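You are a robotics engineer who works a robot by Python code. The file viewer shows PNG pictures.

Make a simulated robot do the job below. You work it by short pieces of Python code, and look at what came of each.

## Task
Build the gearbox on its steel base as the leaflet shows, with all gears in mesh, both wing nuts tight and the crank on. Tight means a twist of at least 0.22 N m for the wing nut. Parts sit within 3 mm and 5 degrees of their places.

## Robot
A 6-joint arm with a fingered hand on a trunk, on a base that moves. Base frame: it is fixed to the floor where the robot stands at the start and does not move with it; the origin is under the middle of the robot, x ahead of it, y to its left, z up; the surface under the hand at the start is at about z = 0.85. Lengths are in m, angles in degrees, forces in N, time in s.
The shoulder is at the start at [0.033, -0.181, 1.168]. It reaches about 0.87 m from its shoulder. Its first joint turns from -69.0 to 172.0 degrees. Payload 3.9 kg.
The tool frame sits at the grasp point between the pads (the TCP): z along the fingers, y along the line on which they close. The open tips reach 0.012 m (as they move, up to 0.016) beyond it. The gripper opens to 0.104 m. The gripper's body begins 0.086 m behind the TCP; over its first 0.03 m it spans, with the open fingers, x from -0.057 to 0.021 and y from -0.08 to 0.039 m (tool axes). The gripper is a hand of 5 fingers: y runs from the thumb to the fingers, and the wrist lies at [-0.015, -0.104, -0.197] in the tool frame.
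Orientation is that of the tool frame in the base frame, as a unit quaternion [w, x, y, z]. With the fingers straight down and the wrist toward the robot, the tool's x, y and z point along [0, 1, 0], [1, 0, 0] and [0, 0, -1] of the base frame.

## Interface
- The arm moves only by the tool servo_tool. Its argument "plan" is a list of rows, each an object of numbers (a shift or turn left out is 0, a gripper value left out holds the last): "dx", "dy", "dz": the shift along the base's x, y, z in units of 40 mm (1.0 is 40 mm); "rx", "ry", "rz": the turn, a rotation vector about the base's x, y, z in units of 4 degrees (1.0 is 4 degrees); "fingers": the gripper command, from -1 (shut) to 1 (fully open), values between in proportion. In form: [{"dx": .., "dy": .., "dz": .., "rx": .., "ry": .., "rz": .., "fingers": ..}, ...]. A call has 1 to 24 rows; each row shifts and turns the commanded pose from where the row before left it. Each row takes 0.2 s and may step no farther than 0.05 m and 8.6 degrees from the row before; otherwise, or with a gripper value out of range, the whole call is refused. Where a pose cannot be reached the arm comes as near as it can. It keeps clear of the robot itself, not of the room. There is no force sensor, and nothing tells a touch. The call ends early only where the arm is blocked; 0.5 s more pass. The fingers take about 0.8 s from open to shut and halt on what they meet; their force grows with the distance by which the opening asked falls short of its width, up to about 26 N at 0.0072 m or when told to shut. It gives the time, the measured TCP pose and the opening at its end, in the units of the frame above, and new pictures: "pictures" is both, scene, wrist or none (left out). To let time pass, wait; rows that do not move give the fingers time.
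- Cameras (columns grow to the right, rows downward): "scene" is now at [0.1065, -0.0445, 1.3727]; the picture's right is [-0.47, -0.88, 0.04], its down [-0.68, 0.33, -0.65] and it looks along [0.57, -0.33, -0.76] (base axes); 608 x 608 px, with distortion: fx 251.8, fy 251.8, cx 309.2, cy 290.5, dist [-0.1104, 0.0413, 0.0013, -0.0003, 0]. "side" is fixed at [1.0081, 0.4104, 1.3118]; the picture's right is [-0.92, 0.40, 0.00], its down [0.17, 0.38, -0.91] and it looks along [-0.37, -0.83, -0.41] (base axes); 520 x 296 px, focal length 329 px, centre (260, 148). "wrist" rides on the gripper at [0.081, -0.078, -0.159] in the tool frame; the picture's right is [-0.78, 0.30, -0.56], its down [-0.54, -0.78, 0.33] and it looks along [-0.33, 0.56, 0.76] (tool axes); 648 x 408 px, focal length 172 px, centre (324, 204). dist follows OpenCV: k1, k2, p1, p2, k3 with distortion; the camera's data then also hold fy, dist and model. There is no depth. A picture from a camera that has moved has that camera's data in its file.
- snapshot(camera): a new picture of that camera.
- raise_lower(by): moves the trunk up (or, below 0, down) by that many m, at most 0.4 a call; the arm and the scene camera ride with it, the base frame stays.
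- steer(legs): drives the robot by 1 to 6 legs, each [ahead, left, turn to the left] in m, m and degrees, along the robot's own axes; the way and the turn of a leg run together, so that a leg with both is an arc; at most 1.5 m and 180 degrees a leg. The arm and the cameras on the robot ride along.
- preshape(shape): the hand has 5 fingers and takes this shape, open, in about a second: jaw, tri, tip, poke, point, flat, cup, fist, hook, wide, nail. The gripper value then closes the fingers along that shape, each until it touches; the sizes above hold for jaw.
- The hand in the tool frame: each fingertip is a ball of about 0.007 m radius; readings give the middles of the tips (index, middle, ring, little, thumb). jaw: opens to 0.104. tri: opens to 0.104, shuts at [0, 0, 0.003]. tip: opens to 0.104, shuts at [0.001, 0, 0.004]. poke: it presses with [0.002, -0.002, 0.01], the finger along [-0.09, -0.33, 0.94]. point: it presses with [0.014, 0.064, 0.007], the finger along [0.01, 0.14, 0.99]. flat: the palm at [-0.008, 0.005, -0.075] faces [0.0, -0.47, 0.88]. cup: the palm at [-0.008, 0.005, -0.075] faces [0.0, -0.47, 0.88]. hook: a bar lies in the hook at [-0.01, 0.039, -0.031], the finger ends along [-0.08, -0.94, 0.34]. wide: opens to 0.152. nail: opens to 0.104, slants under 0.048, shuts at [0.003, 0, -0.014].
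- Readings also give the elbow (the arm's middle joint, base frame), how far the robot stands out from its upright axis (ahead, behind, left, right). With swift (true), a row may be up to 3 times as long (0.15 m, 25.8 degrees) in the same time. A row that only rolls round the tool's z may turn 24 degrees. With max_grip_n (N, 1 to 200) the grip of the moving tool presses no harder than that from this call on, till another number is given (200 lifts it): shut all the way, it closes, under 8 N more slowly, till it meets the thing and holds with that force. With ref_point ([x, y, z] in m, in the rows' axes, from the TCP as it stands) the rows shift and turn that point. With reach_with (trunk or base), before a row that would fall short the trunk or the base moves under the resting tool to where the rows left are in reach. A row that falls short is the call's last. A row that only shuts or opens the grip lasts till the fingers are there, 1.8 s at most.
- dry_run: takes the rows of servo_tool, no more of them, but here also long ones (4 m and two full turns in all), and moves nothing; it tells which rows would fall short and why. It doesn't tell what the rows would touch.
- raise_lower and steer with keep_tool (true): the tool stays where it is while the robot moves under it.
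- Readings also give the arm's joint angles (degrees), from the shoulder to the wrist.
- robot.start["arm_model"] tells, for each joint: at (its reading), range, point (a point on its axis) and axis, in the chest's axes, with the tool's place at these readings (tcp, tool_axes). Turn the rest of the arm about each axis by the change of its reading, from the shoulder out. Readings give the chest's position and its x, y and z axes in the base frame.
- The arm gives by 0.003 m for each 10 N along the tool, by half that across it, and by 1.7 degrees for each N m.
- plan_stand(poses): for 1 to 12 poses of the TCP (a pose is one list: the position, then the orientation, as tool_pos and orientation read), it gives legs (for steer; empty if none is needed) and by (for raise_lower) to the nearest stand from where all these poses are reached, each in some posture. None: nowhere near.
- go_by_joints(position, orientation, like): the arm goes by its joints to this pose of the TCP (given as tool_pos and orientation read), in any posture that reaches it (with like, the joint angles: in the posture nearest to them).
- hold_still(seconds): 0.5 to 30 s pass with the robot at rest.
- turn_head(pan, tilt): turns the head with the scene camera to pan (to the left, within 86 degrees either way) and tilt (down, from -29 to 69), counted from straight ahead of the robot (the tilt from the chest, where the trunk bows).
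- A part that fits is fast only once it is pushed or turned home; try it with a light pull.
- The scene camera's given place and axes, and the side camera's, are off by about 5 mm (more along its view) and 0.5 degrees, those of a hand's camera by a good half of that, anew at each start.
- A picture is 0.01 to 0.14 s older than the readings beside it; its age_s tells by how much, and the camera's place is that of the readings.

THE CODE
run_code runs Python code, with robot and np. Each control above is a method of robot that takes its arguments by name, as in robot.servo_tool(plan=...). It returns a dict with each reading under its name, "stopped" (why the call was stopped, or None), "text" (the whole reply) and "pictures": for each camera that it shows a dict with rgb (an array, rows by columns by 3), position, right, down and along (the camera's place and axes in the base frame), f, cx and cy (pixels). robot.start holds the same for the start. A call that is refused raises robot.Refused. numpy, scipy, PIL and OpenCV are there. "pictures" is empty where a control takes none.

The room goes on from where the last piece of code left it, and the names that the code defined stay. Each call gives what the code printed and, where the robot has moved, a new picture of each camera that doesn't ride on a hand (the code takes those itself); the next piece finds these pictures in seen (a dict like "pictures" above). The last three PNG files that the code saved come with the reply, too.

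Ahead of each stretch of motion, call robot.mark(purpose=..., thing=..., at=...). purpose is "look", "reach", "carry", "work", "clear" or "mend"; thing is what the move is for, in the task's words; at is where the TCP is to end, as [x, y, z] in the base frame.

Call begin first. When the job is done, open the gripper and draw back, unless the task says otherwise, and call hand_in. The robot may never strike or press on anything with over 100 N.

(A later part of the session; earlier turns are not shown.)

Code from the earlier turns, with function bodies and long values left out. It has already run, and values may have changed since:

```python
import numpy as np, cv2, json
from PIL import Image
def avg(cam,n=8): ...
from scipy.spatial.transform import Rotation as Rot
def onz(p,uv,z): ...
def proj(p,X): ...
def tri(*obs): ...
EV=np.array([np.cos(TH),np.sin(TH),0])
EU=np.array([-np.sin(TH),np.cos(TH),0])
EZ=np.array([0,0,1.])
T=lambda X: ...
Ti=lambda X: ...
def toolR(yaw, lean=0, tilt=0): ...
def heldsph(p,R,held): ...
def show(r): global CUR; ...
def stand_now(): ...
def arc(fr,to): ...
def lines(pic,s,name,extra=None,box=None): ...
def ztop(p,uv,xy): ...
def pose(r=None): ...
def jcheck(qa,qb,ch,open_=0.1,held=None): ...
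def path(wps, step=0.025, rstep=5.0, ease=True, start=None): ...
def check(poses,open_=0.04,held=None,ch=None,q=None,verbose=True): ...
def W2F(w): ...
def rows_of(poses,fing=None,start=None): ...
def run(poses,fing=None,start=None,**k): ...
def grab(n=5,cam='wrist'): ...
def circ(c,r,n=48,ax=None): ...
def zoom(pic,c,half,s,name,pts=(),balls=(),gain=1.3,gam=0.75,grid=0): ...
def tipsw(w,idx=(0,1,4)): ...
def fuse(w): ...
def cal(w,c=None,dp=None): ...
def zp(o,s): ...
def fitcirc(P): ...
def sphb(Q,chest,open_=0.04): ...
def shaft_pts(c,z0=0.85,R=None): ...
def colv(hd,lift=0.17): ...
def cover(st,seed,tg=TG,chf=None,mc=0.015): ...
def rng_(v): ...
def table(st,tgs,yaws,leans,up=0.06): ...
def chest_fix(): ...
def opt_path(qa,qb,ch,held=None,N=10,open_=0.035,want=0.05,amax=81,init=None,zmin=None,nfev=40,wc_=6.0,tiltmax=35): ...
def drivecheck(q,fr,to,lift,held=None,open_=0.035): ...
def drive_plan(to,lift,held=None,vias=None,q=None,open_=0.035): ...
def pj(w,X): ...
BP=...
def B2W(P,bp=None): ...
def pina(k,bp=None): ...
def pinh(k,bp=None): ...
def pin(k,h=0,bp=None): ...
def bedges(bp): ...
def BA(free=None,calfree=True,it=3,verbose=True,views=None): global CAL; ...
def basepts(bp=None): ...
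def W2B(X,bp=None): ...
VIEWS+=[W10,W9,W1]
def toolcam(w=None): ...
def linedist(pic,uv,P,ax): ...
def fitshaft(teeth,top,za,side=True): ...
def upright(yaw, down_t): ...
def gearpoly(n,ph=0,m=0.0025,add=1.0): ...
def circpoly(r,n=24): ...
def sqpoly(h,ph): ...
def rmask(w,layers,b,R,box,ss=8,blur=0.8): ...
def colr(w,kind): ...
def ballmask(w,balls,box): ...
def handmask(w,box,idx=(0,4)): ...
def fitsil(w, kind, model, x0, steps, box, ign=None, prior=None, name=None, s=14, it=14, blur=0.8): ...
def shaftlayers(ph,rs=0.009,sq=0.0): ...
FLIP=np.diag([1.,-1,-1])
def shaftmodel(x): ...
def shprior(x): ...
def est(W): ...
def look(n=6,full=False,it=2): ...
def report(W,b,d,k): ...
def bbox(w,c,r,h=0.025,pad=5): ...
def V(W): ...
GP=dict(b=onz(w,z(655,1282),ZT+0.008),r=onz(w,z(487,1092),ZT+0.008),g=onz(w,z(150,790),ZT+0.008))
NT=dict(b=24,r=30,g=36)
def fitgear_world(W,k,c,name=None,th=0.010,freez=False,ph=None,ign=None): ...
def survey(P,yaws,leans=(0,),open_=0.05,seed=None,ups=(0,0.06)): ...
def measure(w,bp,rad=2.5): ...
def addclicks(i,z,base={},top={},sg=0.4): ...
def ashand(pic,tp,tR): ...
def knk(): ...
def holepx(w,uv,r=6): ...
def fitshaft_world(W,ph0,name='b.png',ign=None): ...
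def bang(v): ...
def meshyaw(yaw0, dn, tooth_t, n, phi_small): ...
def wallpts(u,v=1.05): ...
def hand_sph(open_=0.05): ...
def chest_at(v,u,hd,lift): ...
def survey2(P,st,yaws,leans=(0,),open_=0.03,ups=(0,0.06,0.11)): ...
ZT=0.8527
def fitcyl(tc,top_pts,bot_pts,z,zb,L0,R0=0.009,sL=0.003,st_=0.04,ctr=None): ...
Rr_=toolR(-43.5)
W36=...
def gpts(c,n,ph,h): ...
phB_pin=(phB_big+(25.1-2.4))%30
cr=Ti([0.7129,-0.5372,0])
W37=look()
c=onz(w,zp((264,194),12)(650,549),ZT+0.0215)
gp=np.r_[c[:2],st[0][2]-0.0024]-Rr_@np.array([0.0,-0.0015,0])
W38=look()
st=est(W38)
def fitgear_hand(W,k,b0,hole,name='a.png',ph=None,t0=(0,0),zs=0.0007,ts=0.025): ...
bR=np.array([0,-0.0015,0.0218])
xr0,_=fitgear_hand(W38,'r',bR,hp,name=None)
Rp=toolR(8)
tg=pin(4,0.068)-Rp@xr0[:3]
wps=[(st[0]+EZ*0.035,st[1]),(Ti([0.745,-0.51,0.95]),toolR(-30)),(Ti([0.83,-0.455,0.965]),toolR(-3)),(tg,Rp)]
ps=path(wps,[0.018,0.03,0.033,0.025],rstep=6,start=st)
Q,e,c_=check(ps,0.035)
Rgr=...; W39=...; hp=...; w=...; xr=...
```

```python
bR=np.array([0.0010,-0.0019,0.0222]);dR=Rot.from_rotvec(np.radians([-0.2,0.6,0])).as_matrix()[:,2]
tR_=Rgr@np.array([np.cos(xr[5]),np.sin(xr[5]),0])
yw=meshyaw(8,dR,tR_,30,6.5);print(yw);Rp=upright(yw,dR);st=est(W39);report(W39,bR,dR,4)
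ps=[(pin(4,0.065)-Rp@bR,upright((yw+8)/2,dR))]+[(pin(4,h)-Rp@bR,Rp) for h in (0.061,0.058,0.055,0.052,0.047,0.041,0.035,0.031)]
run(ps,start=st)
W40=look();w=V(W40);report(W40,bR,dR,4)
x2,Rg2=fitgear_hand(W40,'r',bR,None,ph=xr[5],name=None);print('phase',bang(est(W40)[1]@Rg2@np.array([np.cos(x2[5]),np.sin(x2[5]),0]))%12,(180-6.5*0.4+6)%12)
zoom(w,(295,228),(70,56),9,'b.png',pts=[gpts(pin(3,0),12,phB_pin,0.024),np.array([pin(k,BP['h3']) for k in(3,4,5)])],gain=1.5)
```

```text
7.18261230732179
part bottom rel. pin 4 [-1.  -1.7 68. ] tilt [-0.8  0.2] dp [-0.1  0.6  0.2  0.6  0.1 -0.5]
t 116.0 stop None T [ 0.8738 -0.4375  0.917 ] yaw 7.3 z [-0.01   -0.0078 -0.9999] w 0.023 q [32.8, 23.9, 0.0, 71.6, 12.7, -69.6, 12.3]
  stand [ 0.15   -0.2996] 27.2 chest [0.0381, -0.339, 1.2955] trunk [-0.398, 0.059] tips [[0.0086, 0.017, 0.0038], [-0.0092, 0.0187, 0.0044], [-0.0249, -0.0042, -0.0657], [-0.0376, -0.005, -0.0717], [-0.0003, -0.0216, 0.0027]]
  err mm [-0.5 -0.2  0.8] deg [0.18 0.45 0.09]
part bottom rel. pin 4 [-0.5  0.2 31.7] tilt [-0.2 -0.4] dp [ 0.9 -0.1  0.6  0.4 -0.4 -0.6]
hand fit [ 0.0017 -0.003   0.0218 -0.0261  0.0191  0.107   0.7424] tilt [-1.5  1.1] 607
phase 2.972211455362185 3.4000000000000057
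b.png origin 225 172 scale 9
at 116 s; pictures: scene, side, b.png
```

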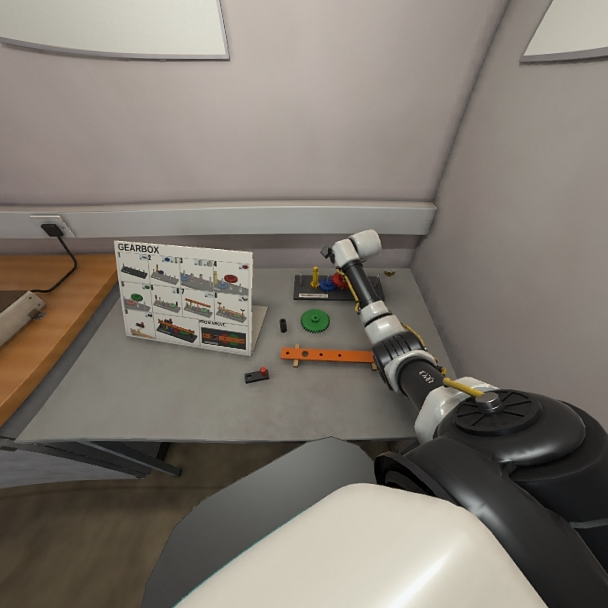

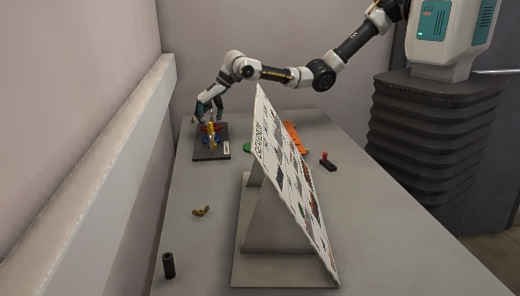

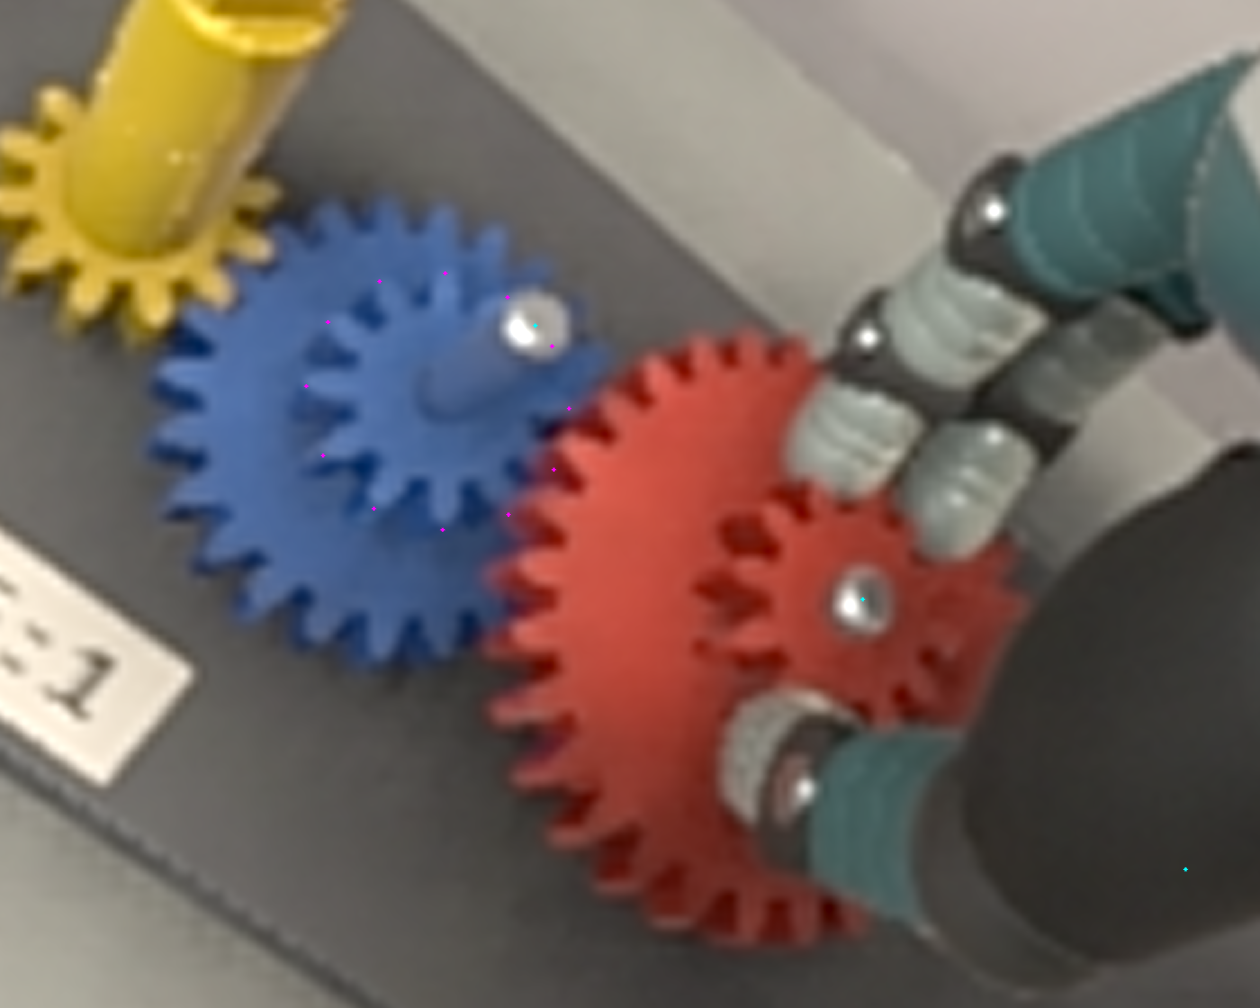

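```python
import inspect
st=est(W40);o=report(W40,bR,dR,4)
print(st,o)
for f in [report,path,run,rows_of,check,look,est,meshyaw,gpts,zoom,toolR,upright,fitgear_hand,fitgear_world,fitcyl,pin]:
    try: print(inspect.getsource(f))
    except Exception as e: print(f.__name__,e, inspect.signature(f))
```

```text
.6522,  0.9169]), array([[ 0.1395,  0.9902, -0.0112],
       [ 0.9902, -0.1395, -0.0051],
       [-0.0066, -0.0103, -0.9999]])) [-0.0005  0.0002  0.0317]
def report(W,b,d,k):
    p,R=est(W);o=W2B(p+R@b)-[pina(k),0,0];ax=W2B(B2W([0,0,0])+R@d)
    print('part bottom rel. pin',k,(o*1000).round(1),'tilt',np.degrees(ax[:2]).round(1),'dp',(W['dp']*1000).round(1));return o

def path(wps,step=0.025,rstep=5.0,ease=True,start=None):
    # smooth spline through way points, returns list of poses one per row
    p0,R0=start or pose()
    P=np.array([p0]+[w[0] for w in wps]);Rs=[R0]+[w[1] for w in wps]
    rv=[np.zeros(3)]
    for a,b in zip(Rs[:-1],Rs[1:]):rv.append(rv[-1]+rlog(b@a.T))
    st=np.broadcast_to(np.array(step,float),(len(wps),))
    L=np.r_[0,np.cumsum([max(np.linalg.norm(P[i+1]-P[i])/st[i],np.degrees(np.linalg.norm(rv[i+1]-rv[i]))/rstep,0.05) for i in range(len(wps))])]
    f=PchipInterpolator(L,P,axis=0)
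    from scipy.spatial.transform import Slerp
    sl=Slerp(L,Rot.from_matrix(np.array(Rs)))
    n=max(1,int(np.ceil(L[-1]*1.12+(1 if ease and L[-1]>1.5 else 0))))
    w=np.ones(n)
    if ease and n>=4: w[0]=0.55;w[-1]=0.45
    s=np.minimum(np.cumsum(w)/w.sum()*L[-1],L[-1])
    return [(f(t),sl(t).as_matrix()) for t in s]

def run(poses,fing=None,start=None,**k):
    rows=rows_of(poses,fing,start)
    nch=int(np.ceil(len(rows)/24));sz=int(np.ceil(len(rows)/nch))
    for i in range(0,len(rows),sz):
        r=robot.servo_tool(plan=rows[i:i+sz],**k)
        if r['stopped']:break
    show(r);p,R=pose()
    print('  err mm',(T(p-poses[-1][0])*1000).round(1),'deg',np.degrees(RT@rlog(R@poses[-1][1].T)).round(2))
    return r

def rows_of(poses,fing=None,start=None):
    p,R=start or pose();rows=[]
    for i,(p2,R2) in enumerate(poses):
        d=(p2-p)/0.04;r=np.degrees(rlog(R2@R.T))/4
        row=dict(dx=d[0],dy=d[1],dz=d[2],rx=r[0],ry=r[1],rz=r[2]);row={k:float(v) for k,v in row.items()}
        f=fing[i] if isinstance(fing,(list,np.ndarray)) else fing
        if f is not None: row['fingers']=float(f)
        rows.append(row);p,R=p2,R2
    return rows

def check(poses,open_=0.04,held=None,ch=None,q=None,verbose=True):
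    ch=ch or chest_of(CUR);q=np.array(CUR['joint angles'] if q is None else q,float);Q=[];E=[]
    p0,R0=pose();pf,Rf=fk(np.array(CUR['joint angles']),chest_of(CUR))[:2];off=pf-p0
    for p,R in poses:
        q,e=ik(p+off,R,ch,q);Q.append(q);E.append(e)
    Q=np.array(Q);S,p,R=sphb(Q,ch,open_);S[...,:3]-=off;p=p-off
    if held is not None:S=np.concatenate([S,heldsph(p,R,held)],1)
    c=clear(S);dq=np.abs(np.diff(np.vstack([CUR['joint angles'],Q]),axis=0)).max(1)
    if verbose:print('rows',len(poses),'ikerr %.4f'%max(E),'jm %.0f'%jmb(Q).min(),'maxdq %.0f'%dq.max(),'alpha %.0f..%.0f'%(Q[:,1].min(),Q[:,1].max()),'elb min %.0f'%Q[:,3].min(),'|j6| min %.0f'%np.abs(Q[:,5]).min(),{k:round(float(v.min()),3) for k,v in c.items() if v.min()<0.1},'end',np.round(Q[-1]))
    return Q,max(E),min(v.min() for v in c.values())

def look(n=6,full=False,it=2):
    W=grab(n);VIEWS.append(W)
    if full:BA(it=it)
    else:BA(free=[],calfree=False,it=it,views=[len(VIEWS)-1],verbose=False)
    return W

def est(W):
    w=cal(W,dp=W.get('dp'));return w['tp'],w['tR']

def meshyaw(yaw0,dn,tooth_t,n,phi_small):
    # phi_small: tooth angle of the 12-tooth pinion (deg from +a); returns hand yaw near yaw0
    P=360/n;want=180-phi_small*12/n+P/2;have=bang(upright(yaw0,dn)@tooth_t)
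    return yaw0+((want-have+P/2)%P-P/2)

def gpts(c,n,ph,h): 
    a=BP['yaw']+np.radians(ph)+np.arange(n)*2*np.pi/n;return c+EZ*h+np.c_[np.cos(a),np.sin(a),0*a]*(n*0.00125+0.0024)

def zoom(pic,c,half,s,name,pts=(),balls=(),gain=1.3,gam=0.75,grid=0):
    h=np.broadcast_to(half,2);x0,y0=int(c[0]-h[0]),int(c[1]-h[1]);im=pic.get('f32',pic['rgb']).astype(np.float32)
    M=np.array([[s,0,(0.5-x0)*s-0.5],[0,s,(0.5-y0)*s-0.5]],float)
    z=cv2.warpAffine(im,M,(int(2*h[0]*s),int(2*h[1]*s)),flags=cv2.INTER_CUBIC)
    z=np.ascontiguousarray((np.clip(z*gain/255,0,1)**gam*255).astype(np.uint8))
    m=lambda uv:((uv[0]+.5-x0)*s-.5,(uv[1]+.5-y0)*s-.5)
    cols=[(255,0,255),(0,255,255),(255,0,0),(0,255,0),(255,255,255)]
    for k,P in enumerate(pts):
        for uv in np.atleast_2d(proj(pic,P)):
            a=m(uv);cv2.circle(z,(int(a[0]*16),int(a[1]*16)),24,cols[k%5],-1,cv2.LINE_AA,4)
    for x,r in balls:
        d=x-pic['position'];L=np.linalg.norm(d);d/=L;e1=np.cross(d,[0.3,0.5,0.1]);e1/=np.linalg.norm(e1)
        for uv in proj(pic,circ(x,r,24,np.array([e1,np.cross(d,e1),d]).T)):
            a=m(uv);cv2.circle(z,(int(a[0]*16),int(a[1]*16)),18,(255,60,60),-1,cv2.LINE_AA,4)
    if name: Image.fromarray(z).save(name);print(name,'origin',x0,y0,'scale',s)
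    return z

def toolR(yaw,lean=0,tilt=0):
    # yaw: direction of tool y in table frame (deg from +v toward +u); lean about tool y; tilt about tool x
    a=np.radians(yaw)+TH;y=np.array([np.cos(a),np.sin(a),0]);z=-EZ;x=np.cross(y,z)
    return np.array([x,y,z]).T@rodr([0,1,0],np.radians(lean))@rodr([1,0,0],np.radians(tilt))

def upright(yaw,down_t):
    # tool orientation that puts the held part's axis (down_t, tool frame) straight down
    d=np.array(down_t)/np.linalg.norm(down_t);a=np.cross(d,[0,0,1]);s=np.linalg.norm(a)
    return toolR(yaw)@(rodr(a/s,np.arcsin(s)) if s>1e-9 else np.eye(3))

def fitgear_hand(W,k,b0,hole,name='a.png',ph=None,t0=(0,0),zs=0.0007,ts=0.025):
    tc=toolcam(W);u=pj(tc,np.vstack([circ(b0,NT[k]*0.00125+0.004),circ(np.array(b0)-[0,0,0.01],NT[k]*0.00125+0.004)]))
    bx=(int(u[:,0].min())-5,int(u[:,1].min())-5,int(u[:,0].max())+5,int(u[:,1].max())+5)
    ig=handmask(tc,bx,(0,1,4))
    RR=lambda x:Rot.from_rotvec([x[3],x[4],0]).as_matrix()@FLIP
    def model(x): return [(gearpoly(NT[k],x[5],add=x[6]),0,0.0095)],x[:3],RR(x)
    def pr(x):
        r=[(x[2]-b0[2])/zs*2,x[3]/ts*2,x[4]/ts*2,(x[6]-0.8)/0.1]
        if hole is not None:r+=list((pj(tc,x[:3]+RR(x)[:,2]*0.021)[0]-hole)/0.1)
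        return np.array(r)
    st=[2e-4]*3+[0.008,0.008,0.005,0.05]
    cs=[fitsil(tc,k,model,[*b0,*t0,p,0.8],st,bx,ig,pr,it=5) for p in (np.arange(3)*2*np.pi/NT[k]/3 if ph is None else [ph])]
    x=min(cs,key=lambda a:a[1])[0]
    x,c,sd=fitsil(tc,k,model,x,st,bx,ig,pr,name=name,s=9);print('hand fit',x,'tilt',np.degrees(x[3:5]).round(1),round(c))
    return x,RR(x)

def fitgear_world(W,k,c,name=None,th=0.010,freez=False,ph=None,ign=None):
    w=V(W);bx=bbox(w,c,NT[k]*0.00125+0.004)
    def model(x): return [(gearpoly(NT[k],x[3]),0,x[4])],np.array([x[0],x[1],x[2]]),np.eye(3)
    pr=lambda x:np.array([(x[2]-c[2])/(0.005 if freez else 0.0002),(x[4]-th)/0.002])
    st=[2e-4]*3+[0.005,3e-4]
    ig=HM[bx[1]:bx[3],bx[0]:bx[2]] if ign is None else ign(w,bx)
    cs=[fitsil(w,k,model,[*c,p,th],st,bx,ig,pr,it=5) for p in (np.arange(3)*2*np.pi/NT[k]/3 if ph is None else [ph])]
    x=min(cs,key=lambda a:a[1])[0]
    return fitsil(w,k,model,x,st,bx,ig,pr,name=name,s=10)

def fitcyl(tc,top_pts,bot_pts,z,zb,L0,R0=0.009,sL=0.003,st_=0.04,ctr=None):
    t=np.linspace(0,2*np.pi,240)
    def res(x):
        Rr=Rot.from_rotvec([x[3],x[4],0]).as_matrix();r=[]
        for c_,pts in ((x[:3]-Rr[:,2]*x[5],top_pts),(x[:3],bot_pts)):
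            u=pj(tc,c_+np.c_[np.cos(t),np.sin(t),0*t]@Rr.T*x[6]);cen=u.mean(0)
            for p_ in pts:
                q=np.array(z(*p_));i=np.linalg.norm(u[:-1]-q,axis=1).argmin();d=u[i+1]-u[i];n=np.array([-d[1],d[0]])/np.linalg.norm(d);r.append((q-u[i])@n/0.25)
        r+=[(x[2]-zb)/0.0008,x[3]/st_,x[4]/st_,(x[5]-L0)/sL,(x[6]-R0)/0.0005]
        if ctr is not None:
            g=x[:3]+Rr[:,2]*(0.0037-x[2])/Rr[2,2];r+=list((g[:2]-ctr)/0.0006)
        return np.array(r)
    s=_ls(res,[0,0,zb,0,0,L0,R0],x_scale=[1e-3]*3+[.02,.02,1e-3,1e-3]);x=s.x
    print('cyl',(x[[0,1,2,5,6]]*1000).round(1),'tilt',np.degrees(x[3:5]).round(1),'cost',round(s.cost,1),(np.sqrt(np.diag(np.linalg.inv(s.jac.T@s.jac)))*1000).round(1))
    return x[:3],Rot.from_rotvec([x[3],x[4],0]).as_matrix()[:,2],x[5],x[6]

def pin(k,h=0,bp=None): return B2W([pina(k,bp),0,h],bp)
at 116 s; pictures: none, as the robot has not moved
```

```python
p,R=st
R1=upright(7.6,dR)
pe=pin(4,0.0142)-R1@bR
robot.mark(purpose='carry',thing='red gear',at=[float(x) for x in pe])
ps=[(pin(4,h)-R1@bR,R1) for h in (0.028,0.0245,0.0215,0.018,0.0155,0.0142)]
check(ps,0.025)
r=run(ps,start=st)
W41=look();o=report(W41,bR,dR,4)
w=V(W41)
zoom(w,proj(w,pin(4,0.02)),(90,70),6,'a.png',pts=[gpts(pin(4),36,3.0,0.024),gpts(pin(3),12,6.3,0.024)])
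zoom(w,proj(w,pin(4,0.02)),(90,70),6,'b.png')
print(NT)
```

```text
rows 6 ikerr 0.0000 jm 46 maxdq 1 alpha 23..24 elb min 69 |j6| min 66 {'duct': 0.09} end [ 32.  23.   0.  69.  13. -66.  12.]
t 117.4 stop None T [ 0.8744 -0.4361  0.9012] yaw 7.8 z [ 0.0062 -0.0161 -0.9999] w 0.023 q [32.0, 23.4, 0.0, 69.9, 12.1, -66.3, 11.7]
  stand [ 0.15   -0.2995] 27.2 chest [0.0375, -0.3381, 1.2949] trunk [-0.398, 0.059] tips [[0.0086, 0.017, 0.0038], [-0.0092, 0.0187, 0.0044], [-0.0249, -0.0042, -0.0657], [-0.0376, -0.005, -0.0717], [-0.0003, -0.0216, 0.0027]]
  err mm [0.  1.2 1.8] deg [-0.3  -0.47  0.16]
part bottom rel. pin 4 [-0.7  0.6 16.3] tilt [0.2 0.5] dp [-0.2 -0.3  0.4  0.6 -0.   0.1]
a.png origin 221 171 scale 6
b.png origin 221 171 scale 6
{'b': 24, 'r': 30, 'g': 36}
at 117 s; pictures: scene, side, a.png, b.png
```

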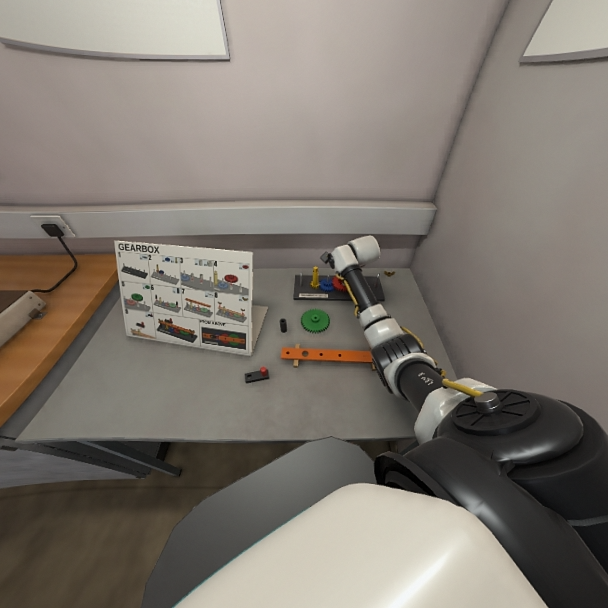

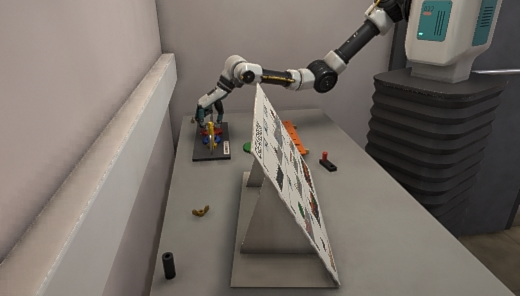

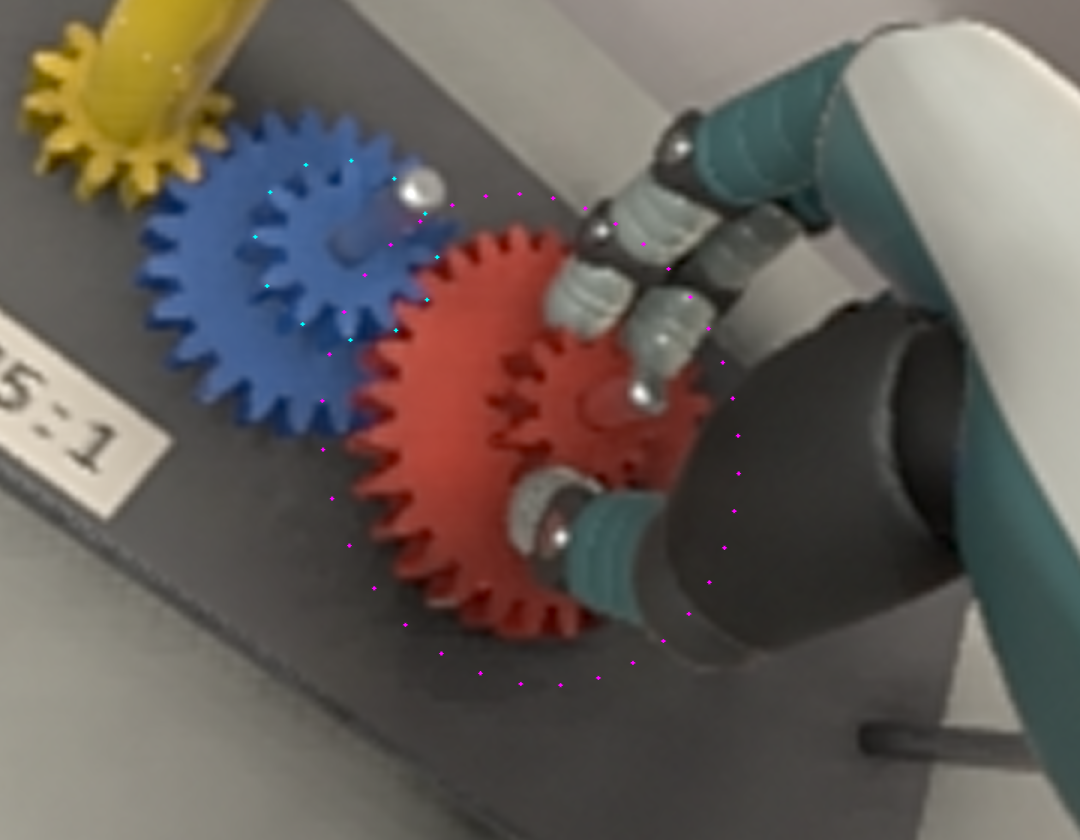

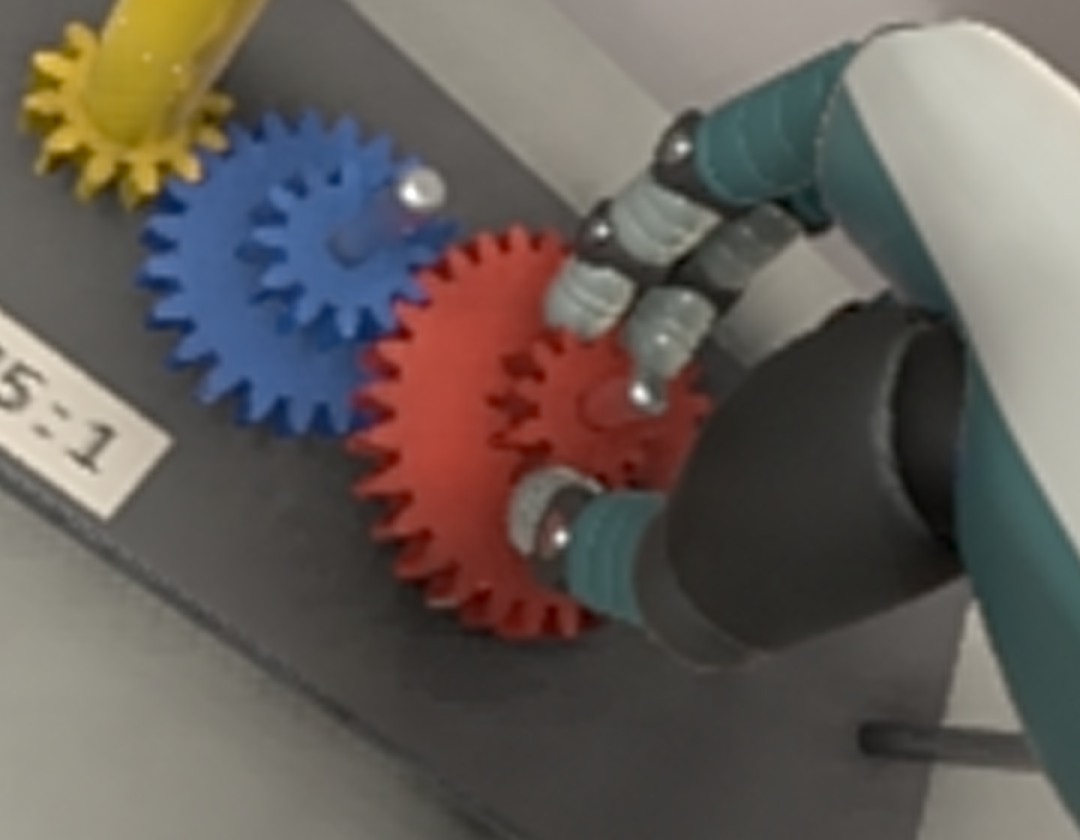

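```python
zoom(w,proj(w,pin(4,0.02)),(60,50),9,'a.png',pts=[gpts(pin(4),30,3.0,0.026),gpts(pin(3),12,6.3,0.024),gpts(pin(4),30,3.0,0.024)])
print(T(GP['g']) if np.ndim(GP['g'])==1 and len(GP['g'])==3 else GP['g'])
Pg=Ti([0.7265,-0.336,ZT+0.022])
survey(Pg,[-30,-20,-10,0,10,20],[0],0.05)
```

```text
a.png origin 251 191 scale 9
[ 0.7265 -0.3363  0.8525]
-30 0 [18, -3, 0, 89, -34, -85, 54] e0.000 leaf 30 | [22, -4, 0, 95, -34, -93, 49] e0.000 leaf 38
-20 0 [16, -2, 0, 92, -28, -81, 45] e0.000 leaf 42 | [20, -2, 0, 99, -28, -91, 40] e0.000 leaf 55
-10 0 [14, 1, 0, 96, -21, -79, 35] e0.000 leaf 58 | [18, 1, 0, 102, -20, -89, 32] e0.000 leaf 73
0 0 [13, 3, 0, 98, -13, -77, 26] e0.000 leaf 77 | [17, 4, 0, 105, -12, -88, 24] e0.000 leaf 93
10 0 [12, 7, 0, 100, -4, -76, 17] e0.000 leaf 98 | [16, 7, 0, 107, -3, -87, 17] e0.000 leaf 113
20 0 [11, 10, 0, 102, 5, -76, 9] e0.000 leaf 118 | [15, 12, 0, 108, 7, -86, 10] e0.000 leaf 133
at 117 s; pictures: a.png
```

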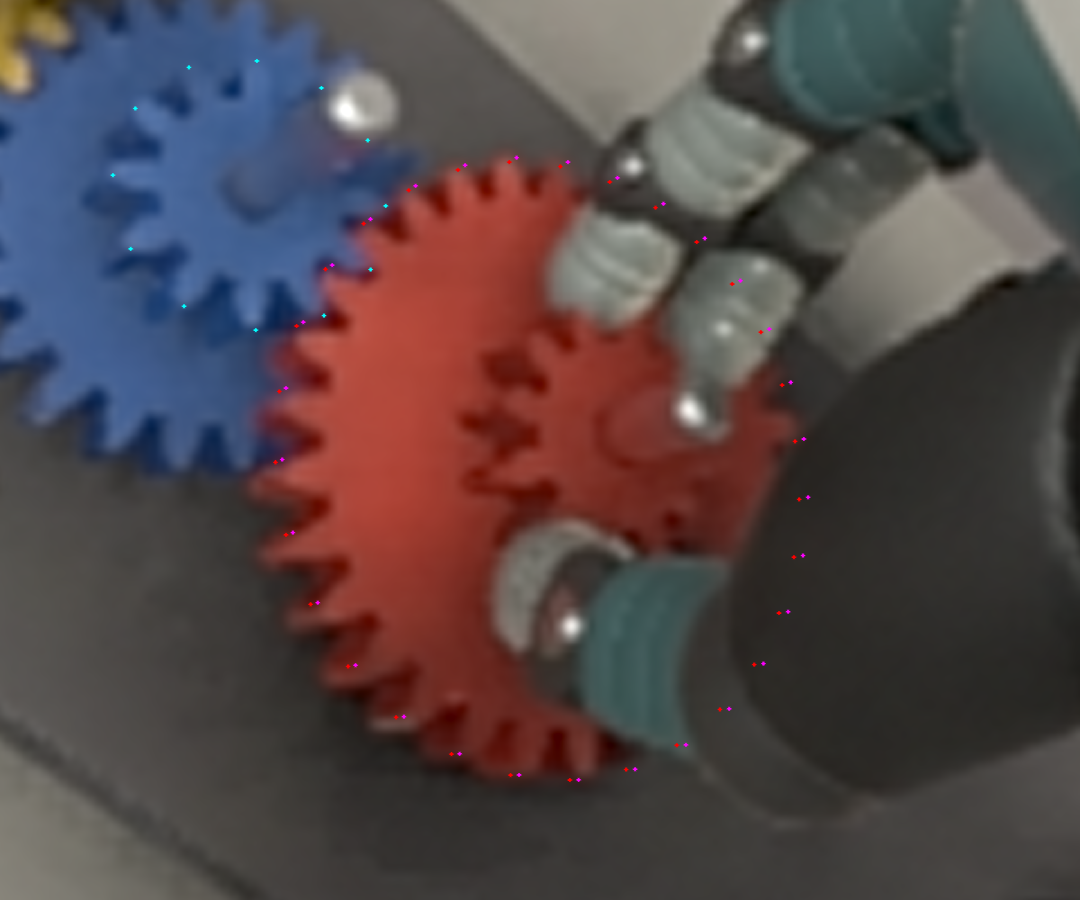

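```python
st=est(W41);p,R=st
R1=upright(7.7,dR);p1=pin(4,0.0138)-R1@bR
r=run([(p1,R1)],start=st)
print('after seat',W2B(pose()[0]+pose()[1]@bR)-[pina(4),0,0])
robot.mark(purpose='clear',thing='red gear',at=[float(x) for x in p1+EZ*0.05])
r=robot.servo_tool(plan=[dict(fingers=W2F(0.047))]);show(r)
Rg=toolR(5);pg=GP['g'].copy();pg[2]=ZT+0.050;pg=pg-Rg@[0,-0.0015,0]
p,R=pose()
ps=path([(p+EZ*0.028,R),(p+EZ*0.052-EV*0.015+EU*0.008,R),(pg+EZ*0.03+EV*0.025-EU*0.015,Rg),(pg,Rg)],step=[0.016,0.02,0.035,0.022])
Q,e,c=check(ps,0.05)
robot.mark(purpose='reach',thing='green gear',at=[float(x) for x in pg-EZ*0.028])
r=run(ps,fing=[W2F(0.047)]*3+[W2F(0.052)]*(len(ps)-3))
W42=look()
x,c_,sd=fitgear_world(W42,'g',GP['g'],'a.png',ph=0.053)
print(x,T(x[:3]),c_,sd,(W42['dp']*1000).round(1))
Image.fromarray(W42['rgb']).resize((1296,816),Image.BICUBIC).save('b.png')
```

```text
t 118.0 stop None T [ 0.8744 -0.4362  0.9008] yaw 7.4 z [-0.0005 -0.0116 -0.9999] w 0.0236 q [32.2, 23.3, 0.0, 69.4, 12.1, -66.4, 12.0]
  stand [ 0.15   -0.2995] 27.2 chest [0.0371, -0.3376, 1.2949] trunk [-0.398, 0.059] tips [[0.0086, 0.017, 0.0038], [-0.0093, 0.0186, 0.0042], [-0.0249, -0.0042, -0.0657], [-0.0376, -0.005, -0.0717], [-0.0003, -0.0216, 0.0027]]
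  err mm [0.1 1.1 1.8] deg [-0.05 -0.09 -0.26]
after seat [-0.0011  0.0001  0.0156]
t 119.6 stop None T [ 0.8766 -0.4383  0.8983] yaw 7.3 z [-0.0017 -0.0133 -0.9999] w 0.0455 q [32.2, 23.4, 0.0, 69.2, 11.9, -66.1, 12.0]
  stand [ 0.15   -0.2996] 27.2 chest [0.0373, -0.3382, 1.2958] trunk [-0.398, 0.059] tips [[0.0093, 0.0332, 0.004], [-0.0091, 0.0266, 0.0033], [-0.0264, -0.007, -0.0578], [-0.0365, -0.0078, -0.0636], [0.0008, -0.0252, 0.0019]]
rows 12 ikerr 0.0000 jm 28 maxdq 6 alpha 5..25 elb min 70 |j6| min 67 {'leaf': 0.095, 'duct': 0.082} end [ 14.   5.   0. 103.  -8. -82.  21.]
t 123.2 stop None T [ 0.7253 -0.337   0.8998] yaw 4.9 z [-0.0021  0.0039 -1.    ] w 0.0512 q [13.6, 5.1, 0.0, 102.8, -8.4, -81.3, 21.2]
  stand [ 0.15   -0.2996] 27.2 chest [0.0372, -0.3379, 1.2955] trunk [-0.398, 0.059] tips [[0.0093, 0.0332, 0.004], [-0.008, 0.0329, 0.0044], [-0.0247, -0.007, -0.0556], [-0.0359, -0.0078, -0.0607], [-0.0005, -0.0343, 0.0026]]
  err mm [-2.6 -0.7 -2.9] deg [ 0.23  0.12 -0.09]
[ 0.6109 -0.5159  0.8522  0.0458  0.0072] [ 0.7254 -0.3364  0.8522] 297.7021974182372 [0.0001 0.0001 0.0002 0.0021 0.0003] [-0.7 -0.4 -0.3 -0.3 -0.4 -0.7]
at 123 s; pictures: scene, side, a.png, b.png
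```

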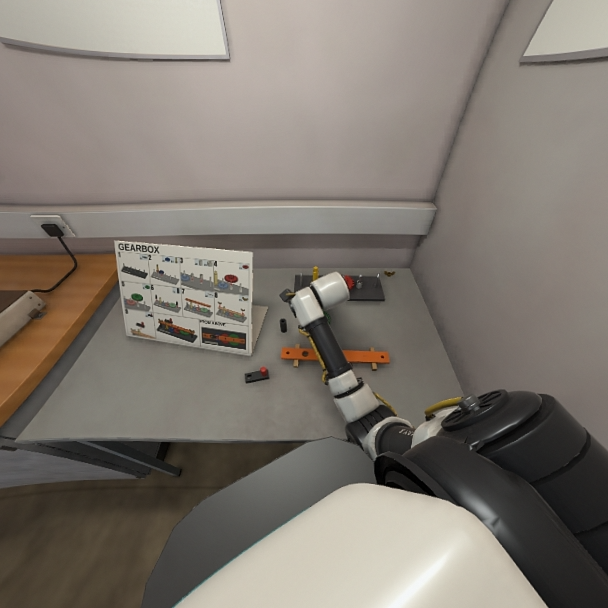

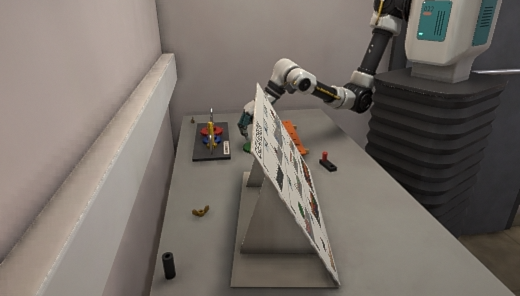

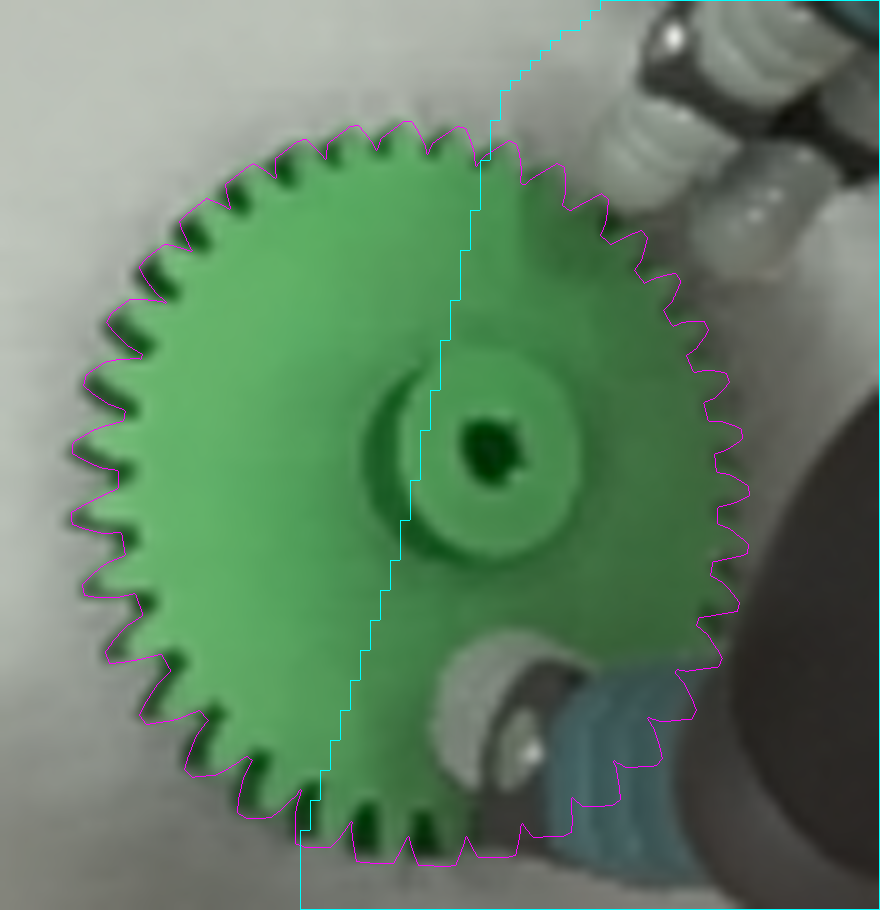

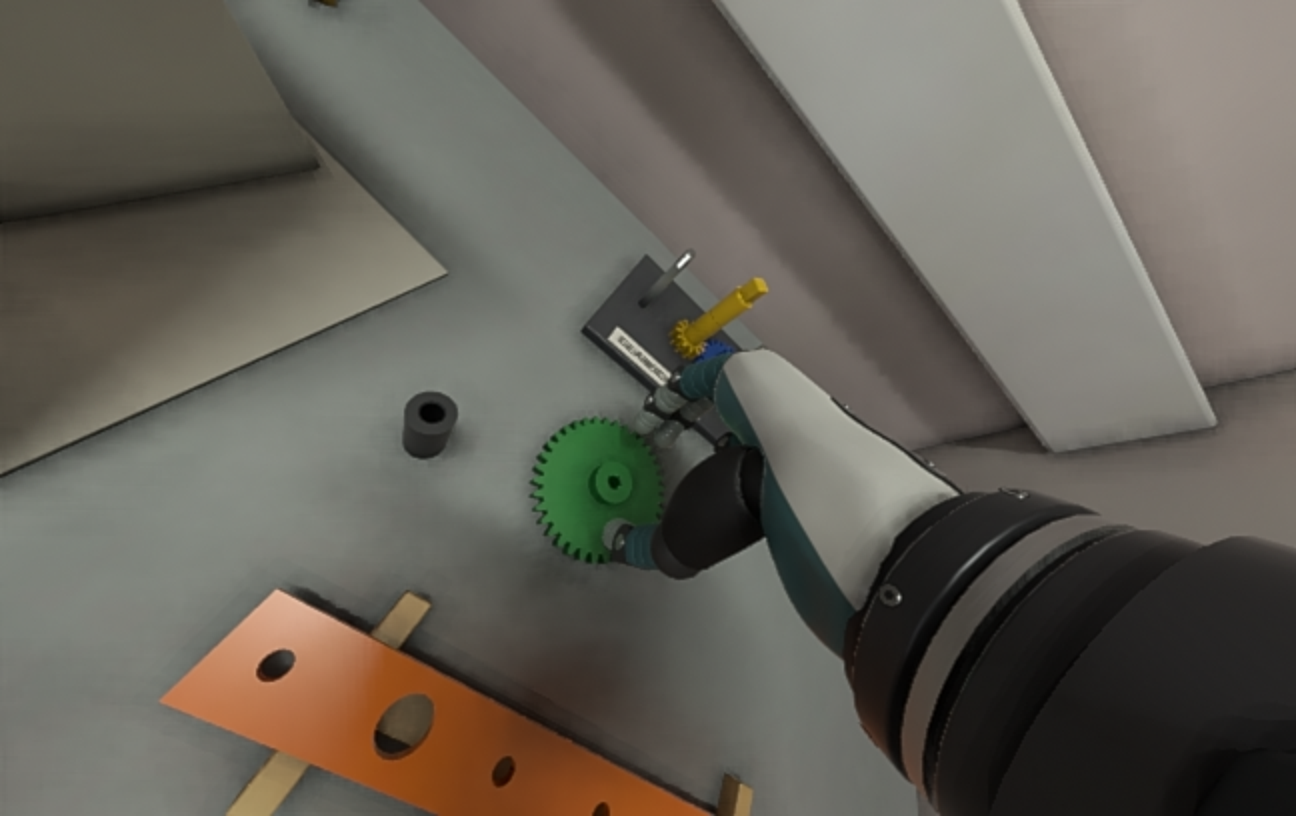

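```python
xg=x.copy();w=V(W42)
cg=xg[:3].copy();cg[2]=ZT
zoom(w,proj(w,cg+EZ*0.015),(25,22),20,'a.png',pts=[circ(cg+EZ*0.022,0.012),circ(cg+EZ*0.010,0.012),circ(cg+EZ*0.022,0.0043,12)])
S=avg('side',12)
zoom(S,(210,135),(30,30),16,'b.png',gain=1.8)
print(st, est(W42), T(est(W42)[0]))
```

```text
a.png origin 281 219 scale 20
b.png origin 180 105 scale 16
(array([ 0.7285, -0.6519,  0.9015]), array([[ 0.1299,  0.9915,  0.0017],
       [ 0.9914, -0.1299, -0.0162],
       [-0.0158,  0.0038, -0.9999]])) (array([ 0.6109, -0.517 ,  0.9002]), array([[ 0.1804,  0.9836, -0.001 ],
       [ 0.9836, -0.1803,  0.0032],
       [ 0.003 , -0.0016, -1.    ]])) [ 0.7257 -0.3374  0.9002]
at 123 s; pictures: a.png, b.png
```

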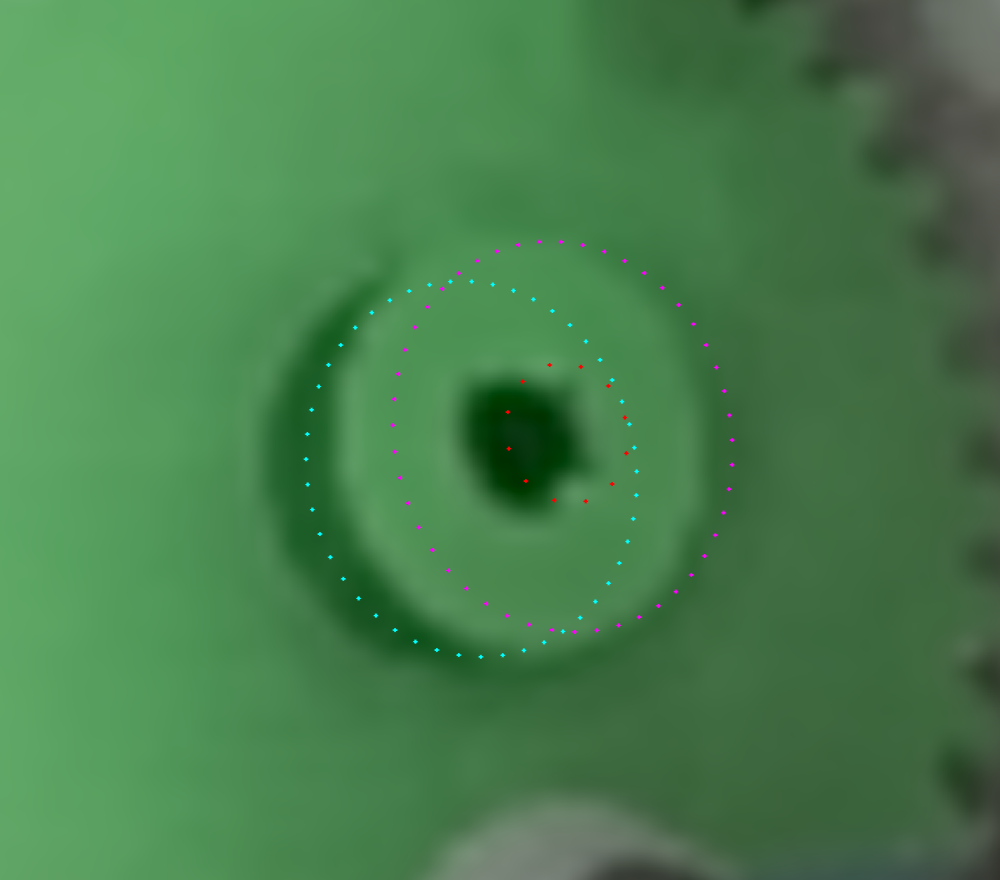

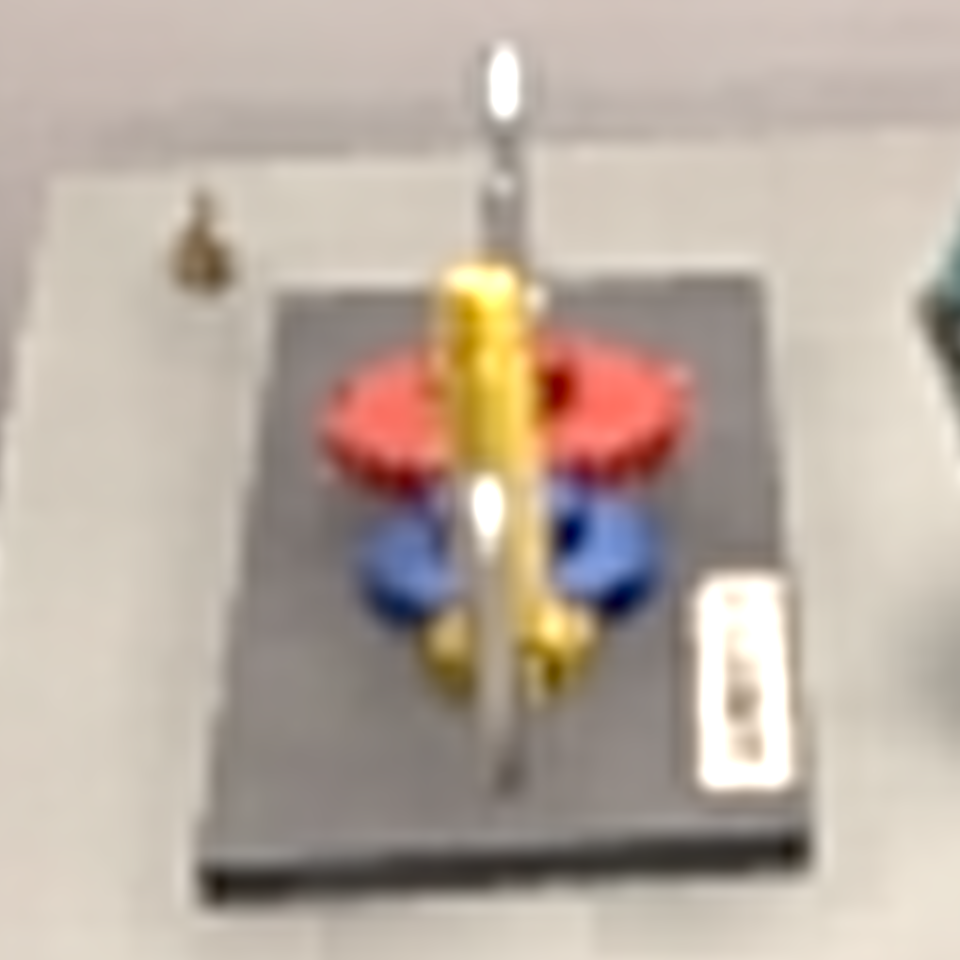

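```python
tiles=[];idx=[]
for i,Wv in enumerate(VIEWS):
    wv=V(Wv);uv=proj(wv,cg+EZ*0.018);d=np.linalg.norm(wv['position']-cg)
    if 15<uv[0]<633 and 15<uv[1]<393 and d<0.33 and (cg-wv['position'])@wv['along']>0:
        idx.append(i);print(i,uv.round(1),round(d,3),T(wv['position']).round(3))
for i in idx[-12:]:
    wv=V(VIEWS[i]);uv=proj(wv,cg+EZ*0.018)
    z=zoom(wv,uv,(15,15),10,None,pts=[circ(cg+EZ*0.018,0.013,24),[cg+EZ*0.018]]);cv2.putText(z,str(i),(5,20),0,0.7,(255,255,0),2);tiles.append(z)
while len(tiles)%4:tiles.append(tiles[0]*0)
Image.fromarray(np.vstack([np.hstack(tiles[i:i+4]) for i in range(0,len(tiles),4)])).save('a.png')
```

```text
3 [186.7 350.3] 0.315 [ 0.776 -0.271  1.157]
4 [187.8 368.5] 0.269 [ 0.771 -0.278  1.111]
5 [189.  380.5] 0.246 [ 0.772 -0.276  1.086]
9 [151.3 332.5] 0.273 [ 0.775 -0.33   1.121]
10 [131.9 347.7] 0.23 [ 0.77  -0.331  1.078]
11 [116.8 363.5] 0.199 [ 0.77  -0.331  1.046]
12 [112.9 366.7] 0.196 [ 0.771 -0.331  1.043]
20 [194.4 350.6] 0.308 [ 0.763 -0.273  1.152]
21 [193.6 349.2] 0.308 [ 0.763 -0.277  1.153]
24 [ 84.  289.5] 0.317 [ 0.776 -0.408  1.157]
25 [ 37.1 215.2] 0.28 [ 0.762 -0.447  1.107]
31 [105.7 328.2] 0.27 [ 0.782 -0.366  1.115]
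32 [ 80.7 344. ] 0.236 [ 0.787 -0.364  1.079]
33 [ 63.2 351.3] 0.218 [ 0.784 -0.363  1.061]
34 [307.3 240.7] 0.238 [ 0.64  -0.263  1.062]
at 123 s; pictures: a.png
```

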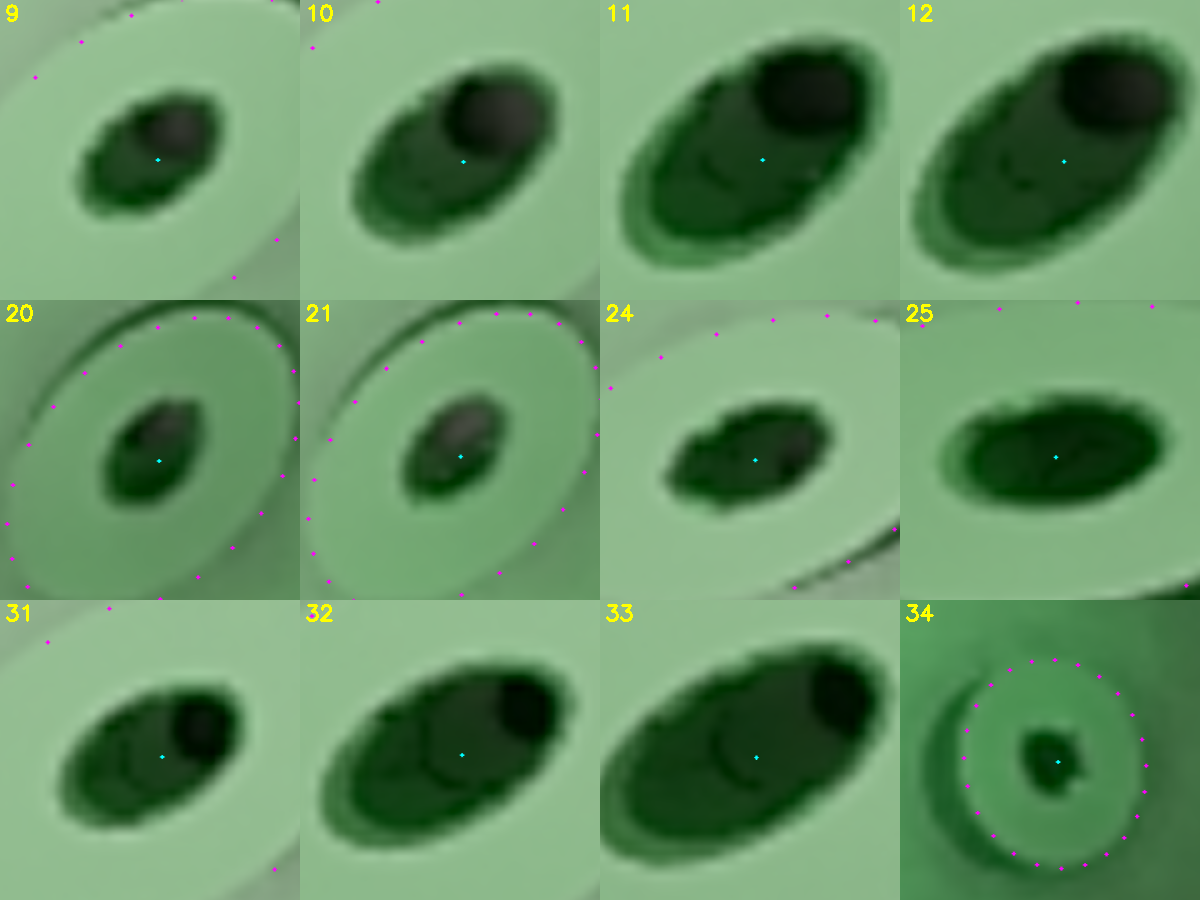

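```python
obs=[]
for i in (9,10,20,21,24,31,34):
    wv=V(VIEWS[i]);uv=proj(wv,cg+EZ*0.018)
    cen={9:(150,155),10:(455,155),20:(153,452),21:(455,449),24:(750,457),31:(151,757),34:(1052,763)}[i]
    u=(cen[0]%300,cen[1]%300);obs.append((wv,zp((int(uv[0]-15),int(uv[1]-15)),10)(*u)))
X,rs=tri(*obs);print(T(X),X[2]-ZT,rs)
cg=X.copy();cg[2]=ZT
w=V(W42)
a=zoom(w,proj(w,cg+EZ*0.012),(22,22),14,None,pts=[circ(cg+EZ*0.018,0.013),circ(cg+EZ*0.008,0.013)])
w2=V(VIEWS[25]);b=zoom(w2,proj(w2,cg+EZ*0.012)+[25,0],(60,60),616/120,None,pts=[circ(cg+EZ*0.018,0.013),circ(cg+EZ*0.008,0.013)])
Image.fromarray(np.hstack([a,b[:616]])).save('a.png')
ph=np.degrees(xg[3]-BP['yaw'])
zoom(w,proj(w,cg+EZ*0.005),(42,42),12,'b.png',pts=[gpts(cg,36,ph,0.008),gpts(cg,36,ph,0.0)])
```

```text
[ 0.7252 -0.3357  0.8699] 0.01722503142595533 [array([0.1, 0. ]), array([-0.,  0.]), array([-0. ,  0.3]), array([-0. ,  0.2]), array([-0.1,  0. ]), array([ 0.3, -0.4]), array([-0.2, -0.2])]
b.png origin 260 200 scale 12
at 123 s; pictures: a.png, b.png
```

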